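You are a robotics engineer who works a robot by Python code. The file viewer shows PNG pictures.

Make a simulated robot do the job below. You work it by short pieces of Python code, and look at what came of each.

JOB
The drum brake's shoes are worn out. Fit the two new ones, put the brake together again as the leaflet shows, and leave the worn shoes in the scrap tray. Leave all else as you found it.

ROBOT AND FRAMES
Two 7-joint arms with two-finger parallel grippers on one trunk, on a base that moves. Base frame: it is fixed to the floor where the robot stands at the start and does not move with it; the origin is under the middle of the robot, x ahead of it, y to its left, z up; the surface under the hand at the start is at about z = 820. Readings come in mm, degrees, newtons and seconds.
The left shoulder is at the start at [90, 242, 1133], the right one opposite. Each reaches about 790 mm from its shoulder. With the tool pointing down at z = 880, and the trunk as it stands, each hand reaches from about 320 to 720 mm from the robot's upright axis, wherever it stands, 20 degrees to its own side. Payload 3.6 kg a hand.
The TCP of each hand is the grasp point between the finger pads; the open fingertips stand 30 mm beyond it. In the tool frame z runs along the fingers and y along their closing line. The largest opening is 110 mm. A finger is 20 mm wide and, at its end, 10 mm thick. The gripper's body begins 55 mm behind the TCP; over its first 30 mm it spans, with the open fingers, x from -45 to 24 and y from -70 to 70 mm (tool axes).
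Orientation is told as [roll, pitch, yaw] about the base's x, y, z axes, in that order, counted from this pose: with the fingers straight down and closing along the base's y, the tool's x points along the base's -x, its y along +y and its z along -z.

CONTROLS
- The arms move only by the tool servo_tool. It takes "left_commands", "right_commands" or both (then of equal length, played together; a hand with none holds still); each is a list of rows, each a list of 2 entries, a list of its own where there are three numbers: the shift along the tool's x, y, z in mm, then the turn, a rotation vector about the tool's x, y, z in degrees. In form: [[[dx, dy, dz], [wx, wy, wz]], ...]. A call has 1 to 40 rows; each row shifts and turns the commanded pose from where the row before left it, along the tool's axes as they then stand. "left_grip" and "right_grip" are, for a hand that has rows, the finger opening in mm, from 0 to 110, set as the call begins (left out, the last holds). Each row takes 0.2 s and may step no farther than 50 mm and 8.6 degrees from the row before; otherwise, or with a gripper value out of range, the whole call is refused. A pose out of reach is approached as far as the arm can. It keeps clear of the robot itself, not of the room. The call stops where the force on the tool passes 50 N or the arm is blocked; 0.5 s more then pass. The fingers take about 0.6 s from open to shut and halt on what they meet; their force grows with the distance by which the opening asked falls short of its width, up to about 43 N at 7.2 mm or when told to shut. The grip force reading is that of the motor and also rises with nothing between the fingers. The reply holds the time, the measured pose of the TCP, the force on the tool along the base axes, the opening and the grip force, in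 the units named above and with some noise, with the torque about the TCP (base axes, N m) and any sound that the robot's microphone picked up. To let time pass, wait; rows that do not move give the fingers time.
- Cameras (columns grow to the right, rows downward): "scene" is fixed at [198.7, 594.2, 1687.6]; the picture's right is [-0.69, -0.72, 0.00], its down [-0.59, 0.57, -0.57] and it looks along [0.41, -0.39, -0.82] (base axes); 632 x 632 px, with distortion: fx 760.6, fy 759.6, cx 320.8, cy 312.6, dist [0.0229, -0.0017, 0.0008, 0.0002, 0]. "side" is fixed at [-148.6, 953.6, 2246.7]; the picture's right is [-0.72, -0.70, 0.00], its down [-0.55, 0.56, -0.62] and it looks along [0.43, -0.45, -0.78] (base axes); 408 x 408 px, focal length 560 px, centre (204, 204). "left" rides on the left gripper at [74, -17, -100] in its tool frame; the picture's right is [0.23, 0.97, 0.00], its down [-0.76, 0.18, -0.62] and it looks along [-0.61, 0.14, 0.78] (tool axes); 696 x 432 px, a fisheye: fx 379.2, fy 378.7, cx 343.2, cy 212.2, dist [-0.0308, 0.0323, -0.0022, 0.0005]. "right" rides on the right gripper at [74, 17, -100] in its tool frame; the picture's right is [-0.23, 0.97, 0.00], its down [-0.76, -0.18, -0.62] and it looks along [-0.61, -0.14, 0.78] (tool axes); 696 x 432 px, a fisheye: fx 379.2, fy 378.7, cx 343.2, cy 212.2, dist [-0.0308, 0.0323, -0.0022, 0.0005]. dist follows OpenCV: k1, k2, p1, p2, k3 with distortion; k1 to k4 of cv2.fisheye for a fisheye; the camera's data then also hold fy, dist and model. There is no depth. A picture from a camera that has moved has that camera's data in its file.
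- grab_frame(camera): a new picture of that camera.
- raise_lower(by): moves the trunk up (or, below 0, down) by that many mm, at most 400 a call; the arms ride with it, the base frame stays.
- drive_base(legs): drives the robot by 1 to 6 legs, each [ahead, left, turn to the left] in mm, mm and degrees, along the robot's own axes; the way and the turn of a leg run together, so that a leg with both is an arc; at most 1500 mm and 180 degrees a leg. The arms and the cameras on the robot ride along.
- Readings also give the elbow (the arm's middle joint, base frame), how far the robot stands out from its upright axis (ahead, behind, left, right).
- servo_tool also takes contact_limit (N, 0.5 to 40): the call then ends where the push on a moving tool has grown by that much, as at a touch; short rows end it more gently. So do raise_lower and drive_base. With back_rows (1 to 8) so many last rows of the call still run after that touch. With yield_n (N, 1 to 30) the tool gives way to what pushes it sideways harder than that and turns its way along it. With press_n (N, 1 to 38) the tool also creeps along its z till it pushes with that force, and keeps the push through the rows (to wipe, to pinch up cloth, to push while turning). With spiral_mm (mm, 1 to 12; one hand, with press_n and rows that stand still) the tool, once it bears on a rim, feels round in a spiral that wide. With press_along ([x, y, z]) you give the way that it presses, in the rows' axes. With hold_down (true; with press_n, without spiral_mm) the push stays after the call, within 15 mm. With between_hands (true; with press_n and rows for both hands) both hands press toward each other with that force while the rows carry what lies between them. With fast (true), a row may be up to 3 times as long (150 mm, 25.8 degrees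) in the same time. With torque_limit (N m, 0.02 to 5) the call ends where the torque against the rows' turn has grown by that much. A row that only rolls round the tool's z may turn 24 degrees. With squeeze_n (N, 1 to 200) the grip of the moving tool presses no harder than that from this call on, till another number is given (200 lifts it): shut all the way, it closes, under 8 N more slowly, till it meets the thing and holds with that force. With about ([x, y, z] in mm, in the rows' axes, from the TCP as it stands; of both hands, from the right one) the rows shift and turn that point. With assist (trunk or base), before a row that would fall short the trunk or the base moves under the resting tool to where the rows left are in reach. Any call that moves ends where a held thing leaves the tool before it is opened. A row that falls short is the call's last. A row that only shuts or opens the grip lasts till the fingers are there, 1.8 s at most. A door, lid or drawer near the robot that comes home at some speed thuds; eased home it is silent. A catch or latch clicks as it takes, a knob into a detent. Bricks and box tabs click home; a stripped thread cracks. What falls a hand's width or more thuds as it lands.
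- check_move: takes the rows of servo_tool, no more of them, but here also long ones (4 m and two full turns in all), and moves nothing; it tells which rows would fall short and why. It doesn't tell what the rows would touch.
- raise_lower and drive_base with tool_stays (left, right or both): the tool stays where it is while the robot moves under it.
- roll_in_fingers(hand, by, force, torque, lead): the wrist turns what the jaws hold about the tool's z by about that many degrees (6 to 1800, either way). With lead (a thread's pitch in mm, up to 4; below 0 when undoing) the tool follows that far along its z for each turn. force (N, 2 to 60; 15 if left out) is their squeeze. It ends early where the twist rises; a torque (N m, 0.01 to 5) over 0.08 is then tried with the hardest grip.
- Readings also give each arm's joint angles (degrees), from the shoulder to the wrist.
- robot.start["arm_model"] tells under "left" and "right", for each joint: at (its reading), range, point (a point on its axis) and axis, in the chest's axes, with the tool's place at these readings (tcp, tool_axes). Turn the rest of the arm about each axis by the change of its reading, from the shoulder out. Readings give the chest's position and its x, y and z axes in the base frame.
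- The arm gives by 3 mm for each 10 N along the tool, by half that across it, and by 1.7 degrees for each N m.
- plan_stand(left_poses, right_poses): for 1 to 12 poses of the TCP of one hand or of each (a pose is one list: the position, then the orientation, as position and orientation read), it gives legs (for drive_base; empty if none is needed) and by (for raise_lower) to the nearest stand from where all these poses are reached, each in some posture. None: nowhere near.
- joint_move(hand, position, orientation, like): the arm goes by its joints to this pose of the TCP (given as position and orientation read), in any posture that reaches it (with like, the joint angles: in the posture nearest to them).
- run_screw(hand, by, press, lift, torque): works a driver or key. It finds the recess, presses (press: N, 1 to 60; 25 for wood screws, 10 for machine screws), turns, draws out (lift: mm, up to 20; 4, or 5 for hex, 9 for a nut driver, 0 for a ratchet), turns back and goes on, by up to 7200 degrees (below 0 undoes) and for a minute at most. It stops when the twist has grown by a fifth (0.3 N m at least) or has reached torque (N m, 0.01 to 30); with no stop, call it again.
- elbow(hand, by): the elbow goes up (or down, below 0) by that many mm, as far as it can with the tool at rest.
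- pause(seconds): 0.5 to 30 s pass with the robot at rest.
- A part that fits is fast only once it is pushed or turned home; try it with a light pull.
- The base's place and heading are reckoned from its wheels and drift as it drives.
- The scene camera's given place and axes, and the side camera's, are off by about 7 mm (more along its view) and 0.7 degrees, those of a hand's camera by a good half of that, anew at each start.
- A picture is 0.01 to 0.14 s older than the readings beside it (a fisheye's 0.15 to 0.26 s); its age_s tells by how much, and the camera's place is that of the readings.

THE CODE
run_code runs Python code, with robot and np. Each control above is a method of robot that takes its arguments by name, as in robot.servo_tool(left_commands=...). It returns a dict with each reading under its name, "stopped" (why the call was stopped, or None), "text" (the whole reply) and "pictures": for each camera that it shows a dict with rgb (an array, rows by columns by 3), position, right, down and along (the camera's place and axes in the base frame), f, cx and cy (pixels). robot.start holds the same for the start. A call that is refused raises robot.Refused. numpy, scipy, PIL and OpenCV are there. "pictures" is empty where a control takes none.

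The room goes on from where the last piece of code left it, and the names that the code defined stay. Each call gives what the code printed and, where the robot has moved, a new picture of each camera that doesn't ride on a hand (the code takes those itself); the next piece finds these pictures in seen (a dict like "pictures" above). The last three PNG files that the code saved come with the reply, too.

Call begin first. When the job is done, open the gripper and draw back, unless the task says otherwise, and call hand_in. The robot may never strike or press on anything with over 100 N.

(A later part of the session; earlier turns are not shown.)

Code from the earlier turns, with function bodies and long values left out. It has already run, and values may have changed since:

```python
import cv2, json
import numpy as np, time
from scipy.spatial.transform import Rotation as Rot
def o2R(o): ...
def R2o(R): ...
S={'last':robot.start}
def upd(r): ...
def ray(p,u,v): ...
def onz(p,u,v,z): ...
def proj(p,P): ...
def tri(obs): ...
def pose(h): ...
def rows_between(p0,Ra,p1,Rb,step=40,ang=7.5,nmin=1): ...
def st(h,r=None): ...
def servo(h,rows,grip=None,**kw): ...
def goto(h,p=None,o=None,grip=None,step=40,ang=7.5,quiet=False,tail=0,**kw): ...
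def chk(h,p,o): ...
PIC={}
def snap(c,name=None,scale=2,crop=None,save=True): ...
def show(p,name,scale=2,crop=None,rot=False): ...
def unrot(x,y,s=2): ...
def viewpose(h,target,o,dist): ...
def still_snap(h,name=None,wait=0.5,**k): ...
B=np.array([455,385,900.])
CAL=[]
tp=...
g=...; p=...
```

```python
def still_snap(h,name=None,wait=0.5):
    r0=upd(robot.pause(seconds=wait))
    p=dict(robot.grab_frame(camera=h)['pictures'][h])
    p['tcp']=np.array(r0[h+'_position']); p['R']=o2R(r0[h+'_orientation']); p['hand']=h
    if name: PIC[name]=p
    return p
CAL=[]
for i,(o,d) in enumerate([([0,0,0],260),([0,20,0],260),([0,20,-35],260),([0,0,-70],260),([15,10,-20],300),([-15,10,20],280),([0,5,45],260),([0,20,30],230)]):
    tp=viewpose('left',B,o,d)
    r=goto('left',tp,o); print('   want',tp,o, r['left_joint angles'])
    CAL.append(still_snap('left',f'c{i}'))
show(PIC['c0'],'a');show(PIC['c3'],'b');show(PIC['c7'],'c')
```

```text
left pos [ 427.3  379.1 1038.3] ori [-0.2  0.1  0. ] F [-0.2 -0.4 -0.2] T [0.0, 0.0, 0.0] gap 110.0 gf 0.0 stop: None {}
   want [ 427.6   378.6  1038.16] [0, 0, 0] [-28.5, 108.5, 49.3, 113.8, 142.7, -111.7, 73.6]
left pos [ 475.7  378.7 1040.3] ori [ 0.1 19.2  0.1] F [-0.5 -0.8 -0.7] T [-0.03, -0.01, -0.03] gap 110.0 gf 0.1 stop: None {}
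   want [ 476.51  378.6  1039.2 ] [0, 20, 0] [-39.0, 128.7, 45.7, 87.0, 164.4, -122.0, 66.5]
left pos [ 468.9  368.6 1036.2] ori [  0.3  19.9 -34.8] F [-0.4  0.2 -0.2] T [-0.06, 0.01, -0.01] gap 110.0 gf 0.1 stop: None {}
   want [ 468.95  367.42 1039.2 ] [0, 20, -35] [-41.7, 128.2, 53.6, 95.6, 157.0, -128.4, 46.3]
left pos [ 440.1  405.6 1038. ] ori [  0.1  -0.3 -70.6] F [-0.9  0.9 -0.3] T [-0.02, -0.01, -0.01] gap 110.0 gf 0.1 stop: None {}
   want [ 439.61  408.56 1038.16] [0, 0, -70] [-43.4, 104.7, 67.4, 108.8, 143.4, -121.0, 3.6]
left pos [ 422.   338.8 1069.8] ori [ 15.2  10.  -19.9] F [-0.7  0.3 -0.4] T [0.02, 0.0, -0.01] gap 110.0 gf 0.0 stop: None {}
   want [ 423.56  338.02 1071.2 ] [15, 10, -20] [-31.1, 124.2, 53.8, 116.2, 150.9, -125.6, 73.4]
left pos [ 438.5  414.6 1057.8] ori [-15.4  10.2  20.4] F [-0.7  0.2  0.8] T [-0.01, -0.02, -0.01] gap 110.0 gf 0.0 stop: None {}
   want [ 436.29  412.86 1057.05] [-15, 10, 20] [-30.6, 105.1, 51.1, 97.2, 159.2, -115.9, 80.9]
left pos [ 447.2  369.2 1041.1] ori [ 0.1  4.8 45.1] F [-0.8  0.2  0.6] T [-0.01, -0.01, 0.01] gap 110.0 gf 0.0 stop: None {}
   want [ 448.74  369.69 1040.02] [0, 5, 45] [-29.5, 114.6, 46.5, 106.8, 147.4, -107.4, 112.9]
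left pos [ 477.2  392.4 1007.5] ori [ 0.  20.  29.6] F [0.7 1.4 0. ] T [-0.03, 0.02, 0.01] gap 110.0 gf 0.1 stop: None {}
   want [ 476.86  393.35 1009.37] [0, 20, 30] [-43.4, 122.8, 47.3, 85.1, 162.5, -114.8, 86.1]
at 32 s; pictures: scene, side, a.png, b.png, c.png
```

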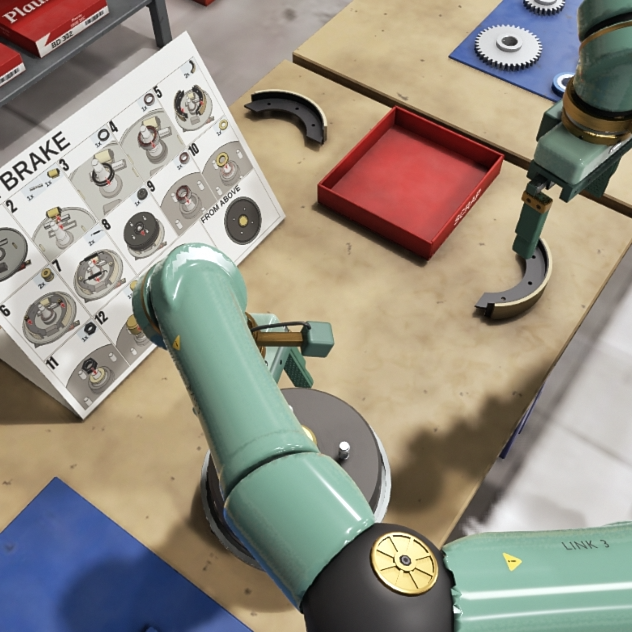

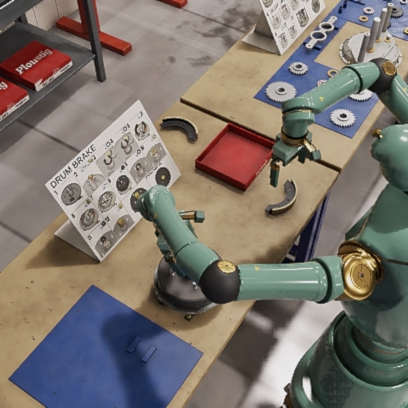

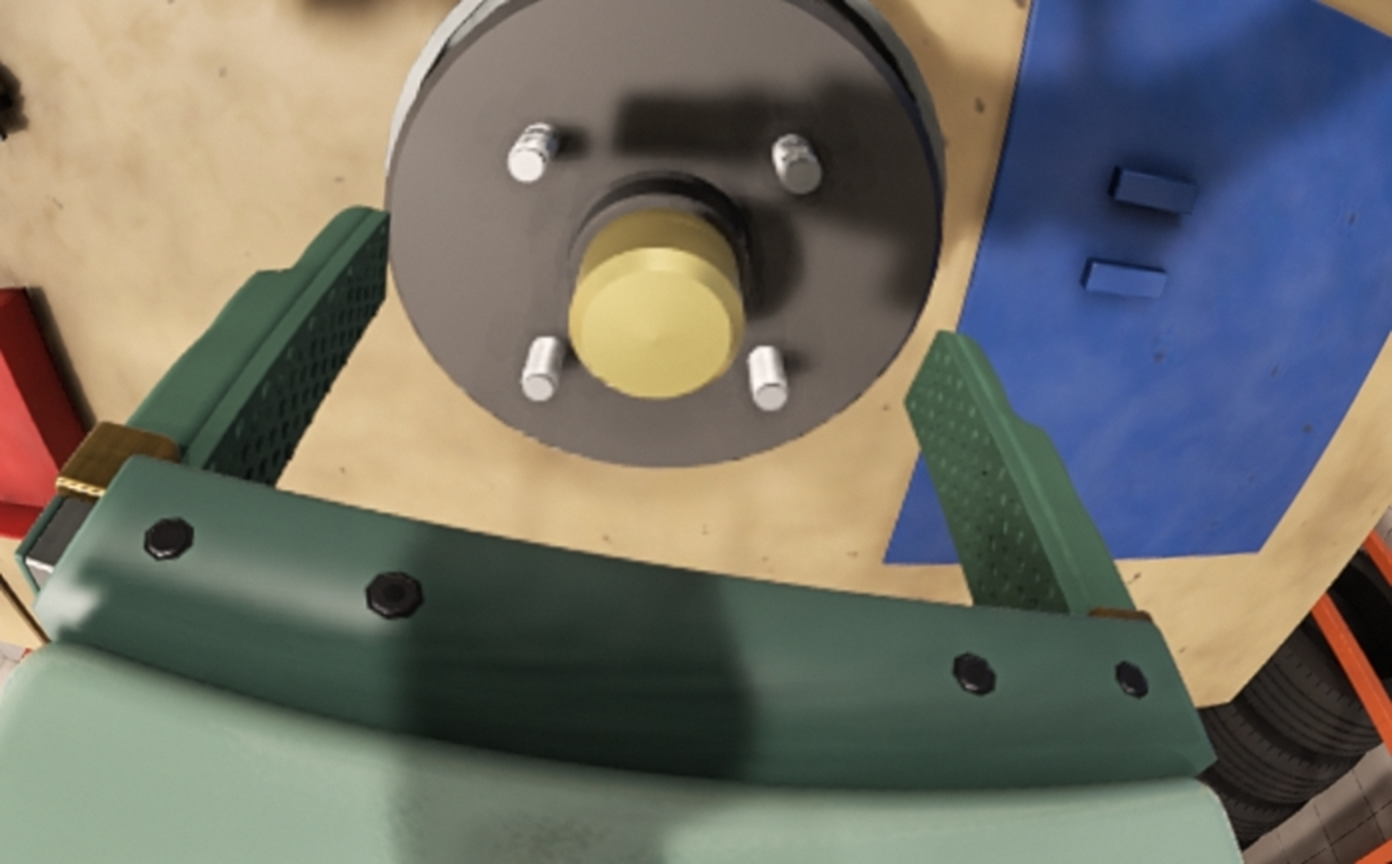

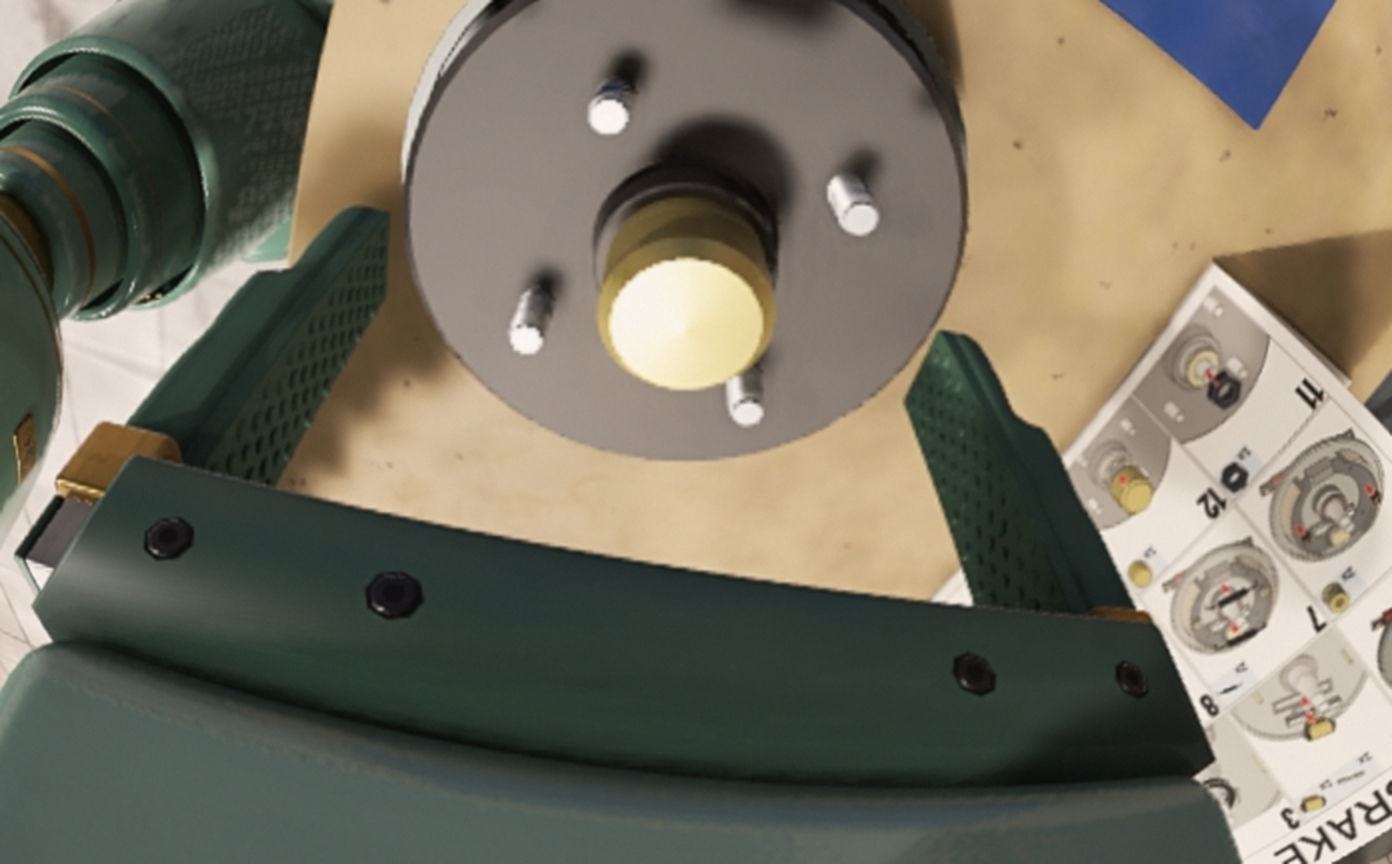

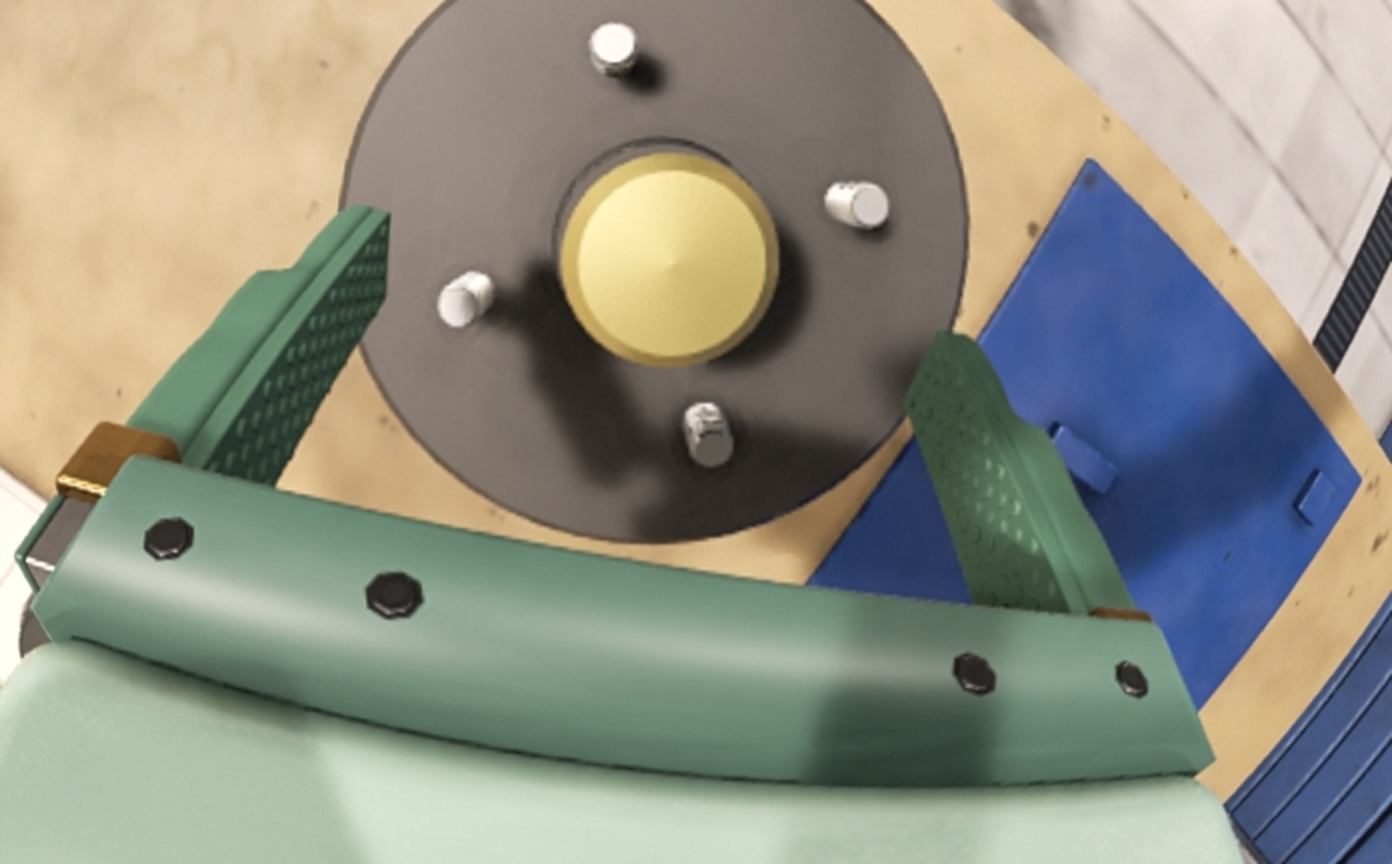

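```python
from scipy import ndimage as ndi
from scipy.optimize import least_squares
def rect(p,c,z,half=(150,150),res=0.5,yaw=0):
    # top view: up = +x, left = +y
    nx=int(2*half[0]/res); ny=int(2*half[1]/res)
    a=(half[0]-(np.arange(nx)+.5)*res)[:,None]*np.ones((1,ny)); b=(half[1]-(np.arange(ny)+.5)*res)[None,:]*np.ones((nx,1))
    cs,sn=np.cos(np.radians(yaw)),np.sin(np.radians(yaw))
    P=np.stack([c[0]+cs*a-sn*b,c[1]+sn*a+cs*b,np.full_like(a,z)],-1).reshape(-1,3)
    uv=proj(p,P).reshape(nx,ny,2).astype(np.float32)
    return cv2.remap(np.ascontiguousarray(p['rgb']),uv[...,0],uv[...,1],cv2.INTER_CUBIC)
def specks(p):
    im=p['rgb'].astype(float); g=im[...,:2].mean(2)
    bg=ndi.median_filter(g,13); d=ndi.gaussian_filter((bg-g)/(bg+1),0.8)
    b=np.stack([ndi.median_filter(im[...,k],13) for k in range(3)],-1)
    wood=(b[...,0]>b[...,1]*1.08)&(b[...,0]<b[...,1]*1.45)&(b[...,1]>b[...,2]*1.15)&(b[...,0]>110)
    wood=ndi.binary_erosion(wood,iterations=5)
    mx=(d==ndi.maximum_filter(d,7))&(d>0.045)&wood
    out=[]
    for v,u in zip(*np.nonzero(mx)):
        if u<5 or v<5 or u>690 or v>426: continue
        w=np.clip(d[v-3:v+4,u-3:u+4]-d[v,u]*0.4,0,None); yy,xx=np.mgrid[-3:4,-3:4]
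        out.append((u+(w*xx).sum()/w.sum(),v+(w*yy).sum()/w.sum(),d[v,u]))
    return out
SP=[specks(p) for p in CAL]
import matplotlib; matplotlib.use('Agg'); import matplotlib.pyplot as plt
plt.figure(figsize=(14,10))
for i,p in enumerate(CAL):
    X=np.array([onz(p,u,v,820) for u,v,_ in SP[i]]); plt.plot(X[:,1],X[:,0],'o',ms=4,label=str(i))
plt.xlim(950,-50);plt.ylim(150,850);plt.legend();plt.savefig('a.png');plt.close()
print([len(s) for s in SP])
```

```text
Traceback (most recent call last):
  File "code11", line 26, in <module>
    import matplotlib; matplotlib.use('Agg'); import matplotlib.pyplot as plt
    ^^^^^^^^^^^^^^^^^
ModuleNotFoundError: No module named 'matplotlib'
at 32 s; pictures: none, as the robot has not moved
```

```python
def corr(p,x):
    q=dict(p); M=np.stack([p['right'],p['down'],p['along']],1).astype(float)
    U,_,Vt=np.linalg.svd(M); M=U@Vt
    q['position']=np.array(p['position'])+M@x[:3]
    M2=M@Rot.from_rotvec(np.radians(x[3:6])).as_matrix()
    q['right'],q['down'],q['along']=M2.T
    return q
def calib(CAL,SP,x0,z0,tols=(9,6,4,3),fixz=None):
    x=np.array(x0,float); z=z0
    for tol in tols:
        Q=[corr(p,x) for p in CAL]
        pts=[(i,u,v,*onz(Q[i],u,v,z)[:2]) for i in range(len(CAL)) for u,v,_ in SP[i]]
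        pts=np.array(pts); 
        from scipy.cluster.hierarchy import fclusterdata
        lab=fclusterdata(pts[:,3:5],tol,criterion='distance',method='average')
        cl=[pts[lab==l] for l in np.unique(lab)]
        cl=[c for c in cl if len(c)>=3 and len(set(c[:,0]))==len(c)]
        P0=np.array([c[:,3:5].mean(0) for c in cl])
        ob=np.concatenate([np.c_[c[:,:3],np.full(len(c),k)] for k,c in enumerate(cl)])
        def res(w):
            P=np.c_[w[7:].reshape(-1,2),np.full(len(cl),w[6] if fixz is None else fixz)]; out=[]
            for i,p in enumerate(CAL):
                m=ob[:,0]==i
                if m.any(): out.append((proj(corr(p,w[:6]),P[ob[m,3].astype(int)])-ob[m,1:3]).ravel())
            return np.concatenate(out+[w[:3]/20,w[3:6]/2])
        s=least_squares(res,np.r_[x,z,P0.ravel()],loss='soft_l1',f_scale=0.5)
        x=s.x[:6]; z=s.x[6]
        cov=np.linalg.pinv(s.jac.T@s.jac)*np.mean(s.fun**2)
        print(tol,len(cl),len(ob),x,z,'rms',np.sqrt(np.mean(s.fun**2)).round(2),'med',np.median(np.abs(s.fun)).round(2),'sd',np.sqrt(np.diag(cov))[:7])
    return x,z
print([len(s) for s in SP])
xL,zt=calib(CAL,SP,np.zeros(6),820)
```

```text
[17, 15, 28, 21, 21, 19, 15, 15]
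9 14 51 [ 0.92 -0.66 -1.08 -0.1   1.01 -0.24] 817.6517715208279 rms 0.73 med 0.22 sd [2.19 1.96 4.52 0.2  0.35 0.29 1.56]
6 17 64 [ 2.63  1.71 -1.86  0.21  0.81 -0.5 ] 816.6345339560846 rms 0.52 med 0.29 sd [1.06 1.23 3.06 0.12 0.18 0.18 1.  ]
4 17 64 [ 2.63  1.71 -1.86  0.21  0.81 -0.5 ] 816.6343685710435 rms 0.52 med 0.29 sd [1.06 1.23 3.06 0.12 0.18 0.18 1.  ]
3 17 62 [ 2.83  1.25 -1.1   0.18  0.79 -0.55] 816.6920616116042 rms 0.49 med 0.26 sd [0.98 1.14 2.81 0.11 0.17 0.17 0.93]
at 32 s; pictures: none, as the robot has not moved
```

```python
goto('left',[450,385,1080],[0,0,0],quiet=True)
chk('right',[380,-300,1120],[0,0,0])
r=goto('right',[380,-300,1120],[0,0,0]); print(r['right_joint angles'],r['right_elbow'])
T=np.array([530,170,817.])
goto('left',[500,170,1050],[0,0,0])
V=[([0,0,0],220),([0,20,0],210),([0,15,-45],210),([0,0,-90],220),([15,10,-100],230),([-15,-15,-50],230),([-15,5,10],230),([0,5,50],220),([0,-10,90],230),([15,-15,50],240),([15,-15,0],230)]
for o,d in V: print(o,viewpose('left',T,o,d))
```

```text
every row is in reach
right pos [ 377.8 -301.1 1121.8] ori [0.2 0.1 0. ] F [-0.2  0.9  0. ] T [0.03, 0.03, 0.01] gap 109.9 gf 0.0 stop: None {}
[147.9, 66.4, -107.1, 121.6, -106.5, 128.1, -170.1] [198.5, -518.8, 1234.6]
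left pos [ 499.3  172.5 1050.2] ori [0.2 0.2 0.1] F [ 0.3  0.  -0.1] T [0.01, 0.0, 0.03] gap 110.0 gf 0.0 stop: None {}
[0, 0, 0] [518.2  167.2  918.52]
[0, 20, 0] [554.17 168.1  906.49]
[0, 15, -45] [540.16 157.15 908.26]
[0, 0, -90] [527.2  181.8  918.52]
[15, 10, -100] [497.76 172.7  924.07]
[-15, -15, -50] [521.51 219.12 917.13]
[-15, 5, 10] [519.5  193.61 925.82]
[0, 5, 50] [530.28 165.97 919.16]
[0, -10, 90] [533.7  135.32 923.27]
[15, -15, 50] [525.93 109.99 922.59]
[15, -15, 0] [487.41 137.78 915.28]
at 38 s; pictures: scene, side
```

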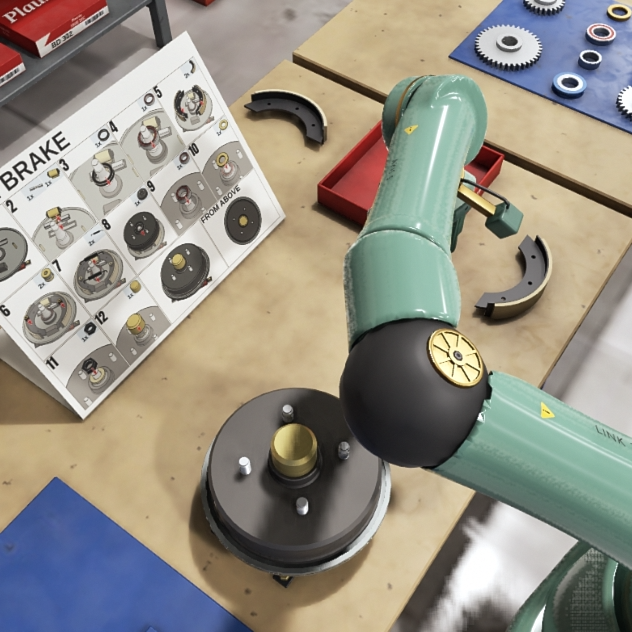

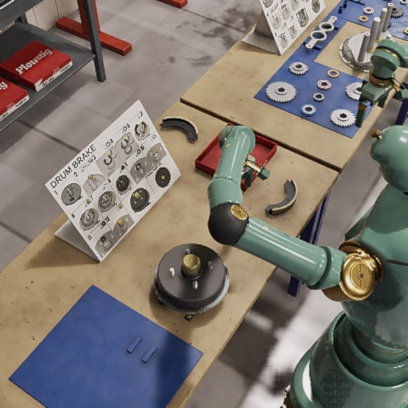

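```python
V=[([518,160,930],[0,0,0]),([554,160,920],[0,20,0]),([540,150,920],[0,15,-45]),([527,170,930],[0,0,-90]),([498,165,940],[15,10,-100]),([521,185,940],[-15,-15,-50]),([520,165,940],[-15,5,10]),([530,160,930],[0,5,50]),([533,135,935],[0,-10,90]),([520,125,945],[15,-15,50]),([487,138,935],[15,-15,0])]
for tp,o in V:
    r=goto('left',tp,o,quiet=True); print(np.array(r['left_position'])-tp,r['left_orientation'],r['left_joint angles'])
    CAL.append(still_snap('left'))
SP=[specks(p) for p in CAL]; print([len(s) for s in SP])
xL,zt=calib(CAL,SP,xL,zt,tols=(6,4,3,2.5))
show(CAL[9],'a')
```

```text
[ 3.7 -4.2  0.8] [0.0, -0.1, 0.0] [-65.6, 146.9, 70.0, 97.9, 126.2, -90.6, 88.5]
[-32.4  -2.5  11.2] [-0.5, 1.0, -0.1] [-66.0, 146.5, 70.8, 97.1, 127.6, -91.8, 87.9]
[-19.1   8.4  12.3] [-0.1, 1.4, -1.4] [-66.0, 146.8, 70.8, 96.7, 128.1, -92.4, 86.5]
[ 1.  -1.4 -0.8] [-0.1, -0.2, -90.1] [-67.6, 145.0, 71.7, 96.7, 125.4, -92.0, -3.4]
[-1.8  0.4  0.2] [15.7, 9.7, -100.0] [-58.1, 144.4, 63.4, 117.0, 105.4, -87.2, 6.2]
[ 1.   1.4 -1.3] [-14.9, -14.5, -50.1] [-62.4, 135.8, 62.4, 96.9, 137.6, -70.8, 8.9]
[0.  0.3 1.4] [-15.0, 5.0, 10.2] [-53.0, 144.5, 50.6, 97.9, 140.9, -64.5, 72.2]
[0.5 2.2 0. ] [-0.2, 5.3, 50.0] [-66.3, 146.8, 68.0, 92.3, 131.0, -87.3, 129.7]
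[-2.9 27.2 -4.6] [0.0, 5.3, 50.0] [-66.2, 146.8, 67.9, 92.4, 131.2, -87.3, 129.8]
[  9.7  37.1 -13.4] [-0.1, 4.7, 50.1] [-65.9, 146.9, 67.7, 92.7, 130.8, -87.2, 130.3]
[40.5 23.4 -3.2] [0.3, 3.2, 47.1] [-65.7, 146.8, 68.7, 94.2, 129.9, -89.3, 130.1]
[17, 15, 28, 21, 21, 19, 15, 15, 18, 24, 21, 17, 13, 19, 13, 19, 17, 20, 23]
6 42 182 [ 2.28  1.31  2.4   0.24  0.86 -0.54] 818.9507463656378 rms 0.83 med 0.33 sd [0.47 0.57 0.63 0.08 0.09 0.08 0.72]
4 48 229 [ 2.29  1.19  2.55  0.2   0.83 -0.49] 819.2077432115987 rms 0.76 med 0.37 sd [0.34 0.46 0.49 0.06 0.06 0.05 0.58]
3 45 216 [ 2.29  1.24  2.56  0.21  0.84 -0.51] 819.1733150529546 rms 0.74 med 0.37 sd [0.33 0.46 0.48 0.06 0.06 0.05 0.57]
2.5 44 203 [ 2.36  1.24  2.52  0.23  0.83 -0.52] 819.0747325195773 rms 0.64 med 0.33 sd [0.29 0.39 0.4  0.05 0.06 0.04 0.49]
at 57 s; pictures: scene, side, a.png
```

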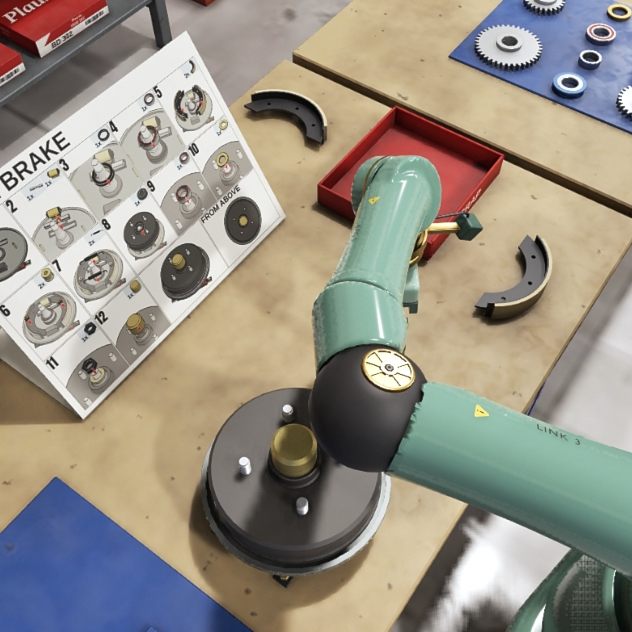

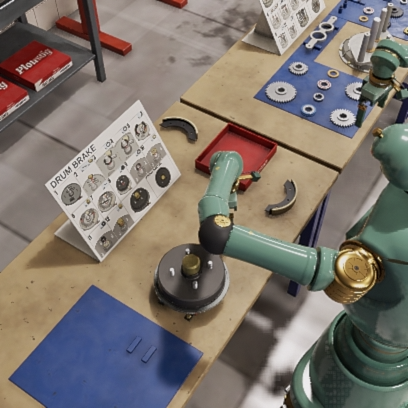

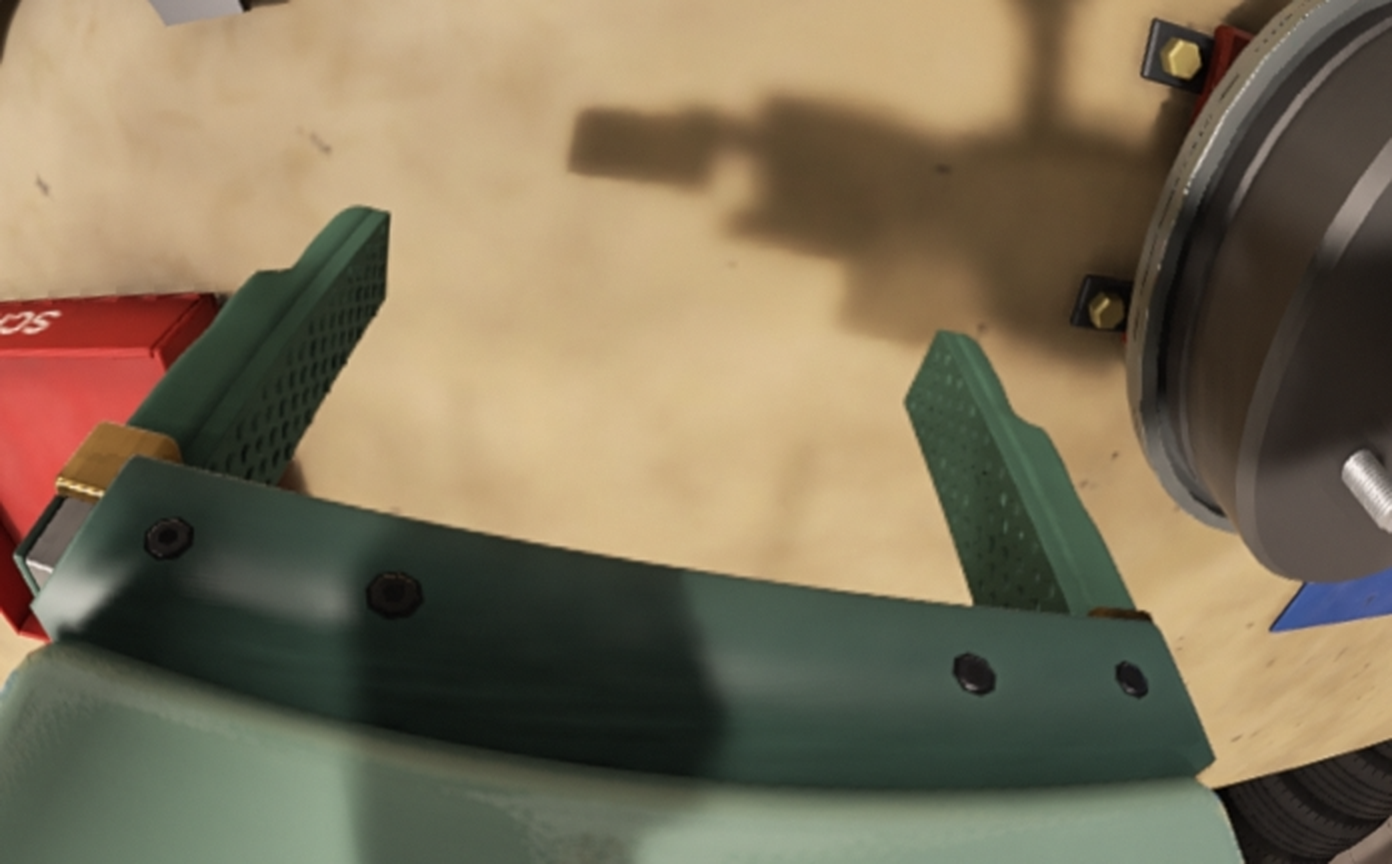

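```python
AM=robot.start['arm_model']
def fk(h,q,chest=None):
    m=AM[h]; R=np.eye(3); t=np.zeros(3); pts=[]
    for i in range(7):
        a=np.array(m['axis'][i]); a/=np.linalg.norm(a); c=np.array(m['point'][i])
        pts.append(R@c+t)
        Ri=Rot.from_rotvec(a*np.radians(q[i]-m['at'][i])).as_matrix()
        t=t+R@(c-Ri@c); R=R@Ri
    p=R@np.array(m['tcp'])+t; Rt=R@np.array(m['tool_axes']).T
    cp,cR=chest or (np.array(S['last']['chest position']),np.array(S['last']['chest axes']).T)
    return cp+cR@p,cR@Rt,cp+(np.array(pts)@cR.T)
p_,R_,pts=fk('left',S['last']['left_joint angles']); print(p_,R2o(R_),pts[3]); st('left'); print(S['last']['left_elbow'])
def ik(h,p,o,q0,chest=None,w=0.02):
    Rt=o2R(o); rg=np.array(AM[h]['range']); mid=rg.mean(1); hw=(rg[:,1]-rg[:,0])/2
    def f(q):
        a,Ra,_=fk(h,q,chest)
        return np.r_[a-p,Rot.from_matrix(Ra.T@Rt).as_rotvec()*300,w*100*((q-mid)/hw)**3]
    s=least_squares(f,np.clip(q0,rg[:,0]+1,rg[:,1]-1),bounds=(rg[:,0],rg[:,1]),max_nfev=60)
    return s.x,np.linalg.norm(s.fun[:6]),np.minimum(s.x-rg[:,0],rg[:,1]-s.x).min()
rng=np.random.default_rng(0)
def postures(h,p,o,n=25,chest=None):
    rg=np.array(AM[h]['range']); out=[]
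    for i in range(n):
        q,e,m=ik(h,np.array(p,float),o,rg[:,0]+rng.random(7)*(rg[:,1]-rg[:,0]),chest)
        if e<2 and not any(np.abs(q-u[0]).max()<15 for u in out): out.append((q,m,fk(h,q,chest)[2][3]))
    for q,m,e in sorted(out,key=lambda u:-u[1]): print(q.round(0),'margin',round(m),'elbow',e.round(0))
postures('left',[455,385,900],[0,0,0])
print()
postures('left',[455,385,900],[0,0,0],chest=(np.array([50,0,1290.]),Rot.from_euler('y',8,degrees=True).as_matrix()))
XC={'left':xL,'right':np.zeros(6)}
def C(p): return corr(p,XC[p['hand']])
def px(x,y,s=2,o=(0,0)): return o[0]+(x+.5)/s-.5,o[1]+(y+.5)/s-.5
c0,c3,c7=C(PIC['c0']),C(PIC['c3']),C(PIC['c7'])
print('cap',tri([(c0,*px(656,333)),(c3,*px(685,324)),(c7,*px(671,262))]))
print('stud',tri([(c0,*px(526,165)),(c3,*px(526,337)),(c7,*px(612,45))]))
print('stud',tri([(c0,*px(801,175)),(c3,*px(608,116)),(c7,*px(868,205))]))
print('stud',tri([(c0,*px(771,395)),(c3,*px(860,217)),(c7,*px(711,448))]))
print('stud',tri([(c0,*px(538,385)),(c3,*px(747,411)),(c7,*px(457,307))]))
```

```text
[527.06 161.39 932.33] [ 0.3   3.22 47.02] [ 360.92  389.78 1189.22]
left pos [527.5 161.3 931.5] ori [ 0.3  3.1 47.1] F [-0.3  0.1 -0.3] T [0.0, -0.02, 0.0] gap 110.0 gf 0.0 stop: None {}
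[359.3, 390.7, 1188.6]
[  83.   73.  -77.  109.  117. -106.   70.] margin 35 elbow [ 206.  531. 1105.]
[-37. 120.  27. 109. 121. -71.  54.] margin 27 elbow [ 231.  506. 1227.]
[ -34.  123.   21.  109.  -93.   66. -164.] margin 8 elbow [ 237.  497. 1243.]
[131. -16. 135. 109.  53.  58.  91.] margin 7 elbow [ 366.  176. 1269.]
[130. -17. 134. 109. -94. -59. -58.] margin 6 elbow [ 367.  172. 1265.]
[  56.   67.  -44.  109. -146.  122.  172.] margin 0 elbow [ 203.  522. 1054.]
[ 108.   72. -107.  109. -120.   95. -172.] margin 0 elbow [ 211.  531. 1143.]
[ 66. -23.  57. 109.  52. 154.  44.] margin 0 elbow [342. 142. 980.]

[ 52.  60. -64.  93.  95. -91.  57.] margin 51 elbow [ 201.  500. 1169.]
[ 32.  -4.  31.  93. 106. 144.  89.] margin 19 elbow [ 219.  236. 1012.]
[100. -15. 131.  93.  75.  57.  88.] margin 8 elbow [ 376.  180. 1279.]
[  86.   61. -110.   93. -118.   70. -164.] margin 8 elbow [ 237.  502. 1240.]
[  37.   54.  -40.   93. -154.  104.  172.] margin 0 elbow [ 185.  482. 1124.]
[-66. 136.  21.  93. 117. -39.  42.] margin 0 elbow [ 300.  450. 1325.]
cap (array([459.56, 384.55, 965.39]), [0.7, 0.6, 0.2])
stud (array([429.98, 340.23, 938.45]), [1.2, 0.9, 0.5])
stud (array([415.25, 414.52, 938.47]), [0.6, 0.5, 0.1])
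stud (array([489.79, 429.18, 938.15]), [0.6, 0.4, 0.2])
stud (array([504.2 , 354.54, 938.19]), [0.8, 0.5, 0.5])
at 57 s; pictures: none, as the robot has not moved
```

```python
goto('left',[500,200,1060],[0,0,20])
goto('left',[450,385,1100],[0,0,0])
r=upd(robot.raise_lower(by=130)); print(r['text'])
postures('left',[450,385,1200],[0,0,0],n=15)
```

```text
left pos [ 496.3  200.4 1057.7] ori [-0.4 -0.2 19.9] F [ 0.5 -0.3 -0.1] T [-0.01, 0.01, -0.02] gap 110.0 gf 0.0 stop: None {}
left pos [ 450.   384.7 1101.7] ori [-0.3  0.5  0.3] F [-0.5  0.   0.6] T [-0.01, 0.02, 0.0] gap 110.0 gf 0.0 stop: None {}
t: 61.7
left_position: [453.1, 385.7, 1231.1]
left_orientation: [0.2, 0.5, 0.3]
left_ft_force: [0.2, -0.1, -0.4]
left_torque: [0.06, 0.0, -0.01]
left_finger_gap: 110.0
left_grasp_force: 0.1
left_joint angles: [-21.5, 135.3, 22.0, 93.3, 158.0, -93.9, 46.7]
left_elbow: [178.1, 453.9, 1463.0]
right_position: [380.1, -299.4, 1249.8]
right_orientation: [-0.1, -0.2, -0.1]
right_ft_force: [-0.3, 0.0, -0.1]
right_torque: [-0.01, 0.02, -0.01]
right_finger_gap: 109.9
right_grasp_force: 0.0
right_joint angles: [133.6, 62.4, -104.0, 114.6, -110.2, 126.5, -172.3]
right_elbow: [186.4, -504.9, 1373.9]
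trunk travel left (down, up): [-386.0, 377.0]
robot x, y, heading: [0.3, 0.6, -0.0]
stands out: [514.0, 272.0, 529.0, 575.0]
chest position: [30.0, 0.6, 1271.9]
chest axes: [[0.9966, 0.0, -0.0828], [0.0, 1.0, 0.0], [0.0828, 0.0, 0.9966]]
[ 117.   65.  -98.   97.  146. -127.   77.] margin 18 elbow [ 197.  512. 1328.]
[ -33.  123.   41.   97.  147. -102.   59.] margin 17 elbow [ 182.  493. 1404.]
[ 111.   65.  -90.   97. -129.  131.  165.] margin 7 elbow [ 201.  513. 1316.]
[ 136.  -21.  123.   97. -102.  -87.  -34.] margin 2 elbow [ 286.  156. 1457.]
[  91.  -23.   64.   97.  -24. -155.   -7.] margin 0 elbow [ 347.  144. 1267.]
[ 91. -23.  64.  97.  24. 155.  41.] margin 0 elbow [ 347.  144. 1267.]
at 62 s; pictures: scene, side
```

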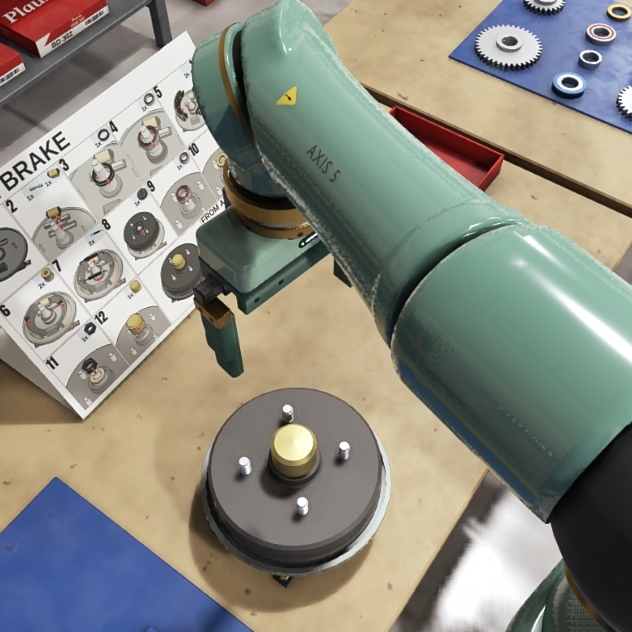

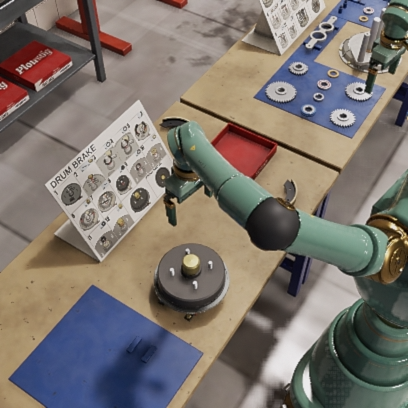

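```python
r=upd(robot.joint_move(hand='left',position=[450,385,1180],orientation=[0,0,0],like=[108,65,-92,98,140,-122,75])); st('left'); print(r['left_joint angles'],r['left_elbow'])
# look over the mat
for i,(tp,o) in enumerate([([420,690,1080],[0,10,10]),([440,720,980],[0,10,10]),([400,760,980],[0,0,-40])]):
    r=goto('left',tp,o); print(r['left_joint angles'])
    still_snap('left',f'm{i}')
show(PIC['m0'],'a');show(PIC['m1'],'b');show(PIC['m2'],'c')
```

```text
left pos [ 449.5  384.6 1179.4] ori [-0.2  0.1 -0.2] F [-0.2  0.1  0.3] T [0.0, -0.01, -0.05] gap 110.0 gf 0.1 stop: None {}
[106.7, 66.0, -89.3, 98.4, 141.5, -126.2, 77.5] [197.8, 514.9, 1310.3]
left pos [ 423.2  683.7 1084.3] ori [0.3 9.6 9.5] F [-0.3  0.6 -0.2] T [-0.03, 0.02, 0.01] gap 110.0 gf 0.1 stop: None {}
[92.7, 53.5, -84.4, 12.2, 122.0, -121.2, 9.5]
left pos [ 423.1  683.5 1082. ] ori [0.3 9.7 9.6] F [ 0.9  1.2 -0.2] T [0.0, 0.02, -0.02] gap 110.0 gf 0.0 stop: None {}
[92.4, 53.7, -84.3, 12.7, 122.1, -121.1, 9.8]
left pos [ 414.5  698.8 1062.6] ori [-0.7  7.7 -0.9] F [ 0.6 -0.5  0.6] T [-0.03, 0.02, 0.03] gap 110.0 gf 0.0 stop: None {}
[89.4, 55.1, -81.6, 12.3, 118.6, -115.3, -5.6]
at 72 s; pictures: scene, side, a.png, b.png, c.png
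```

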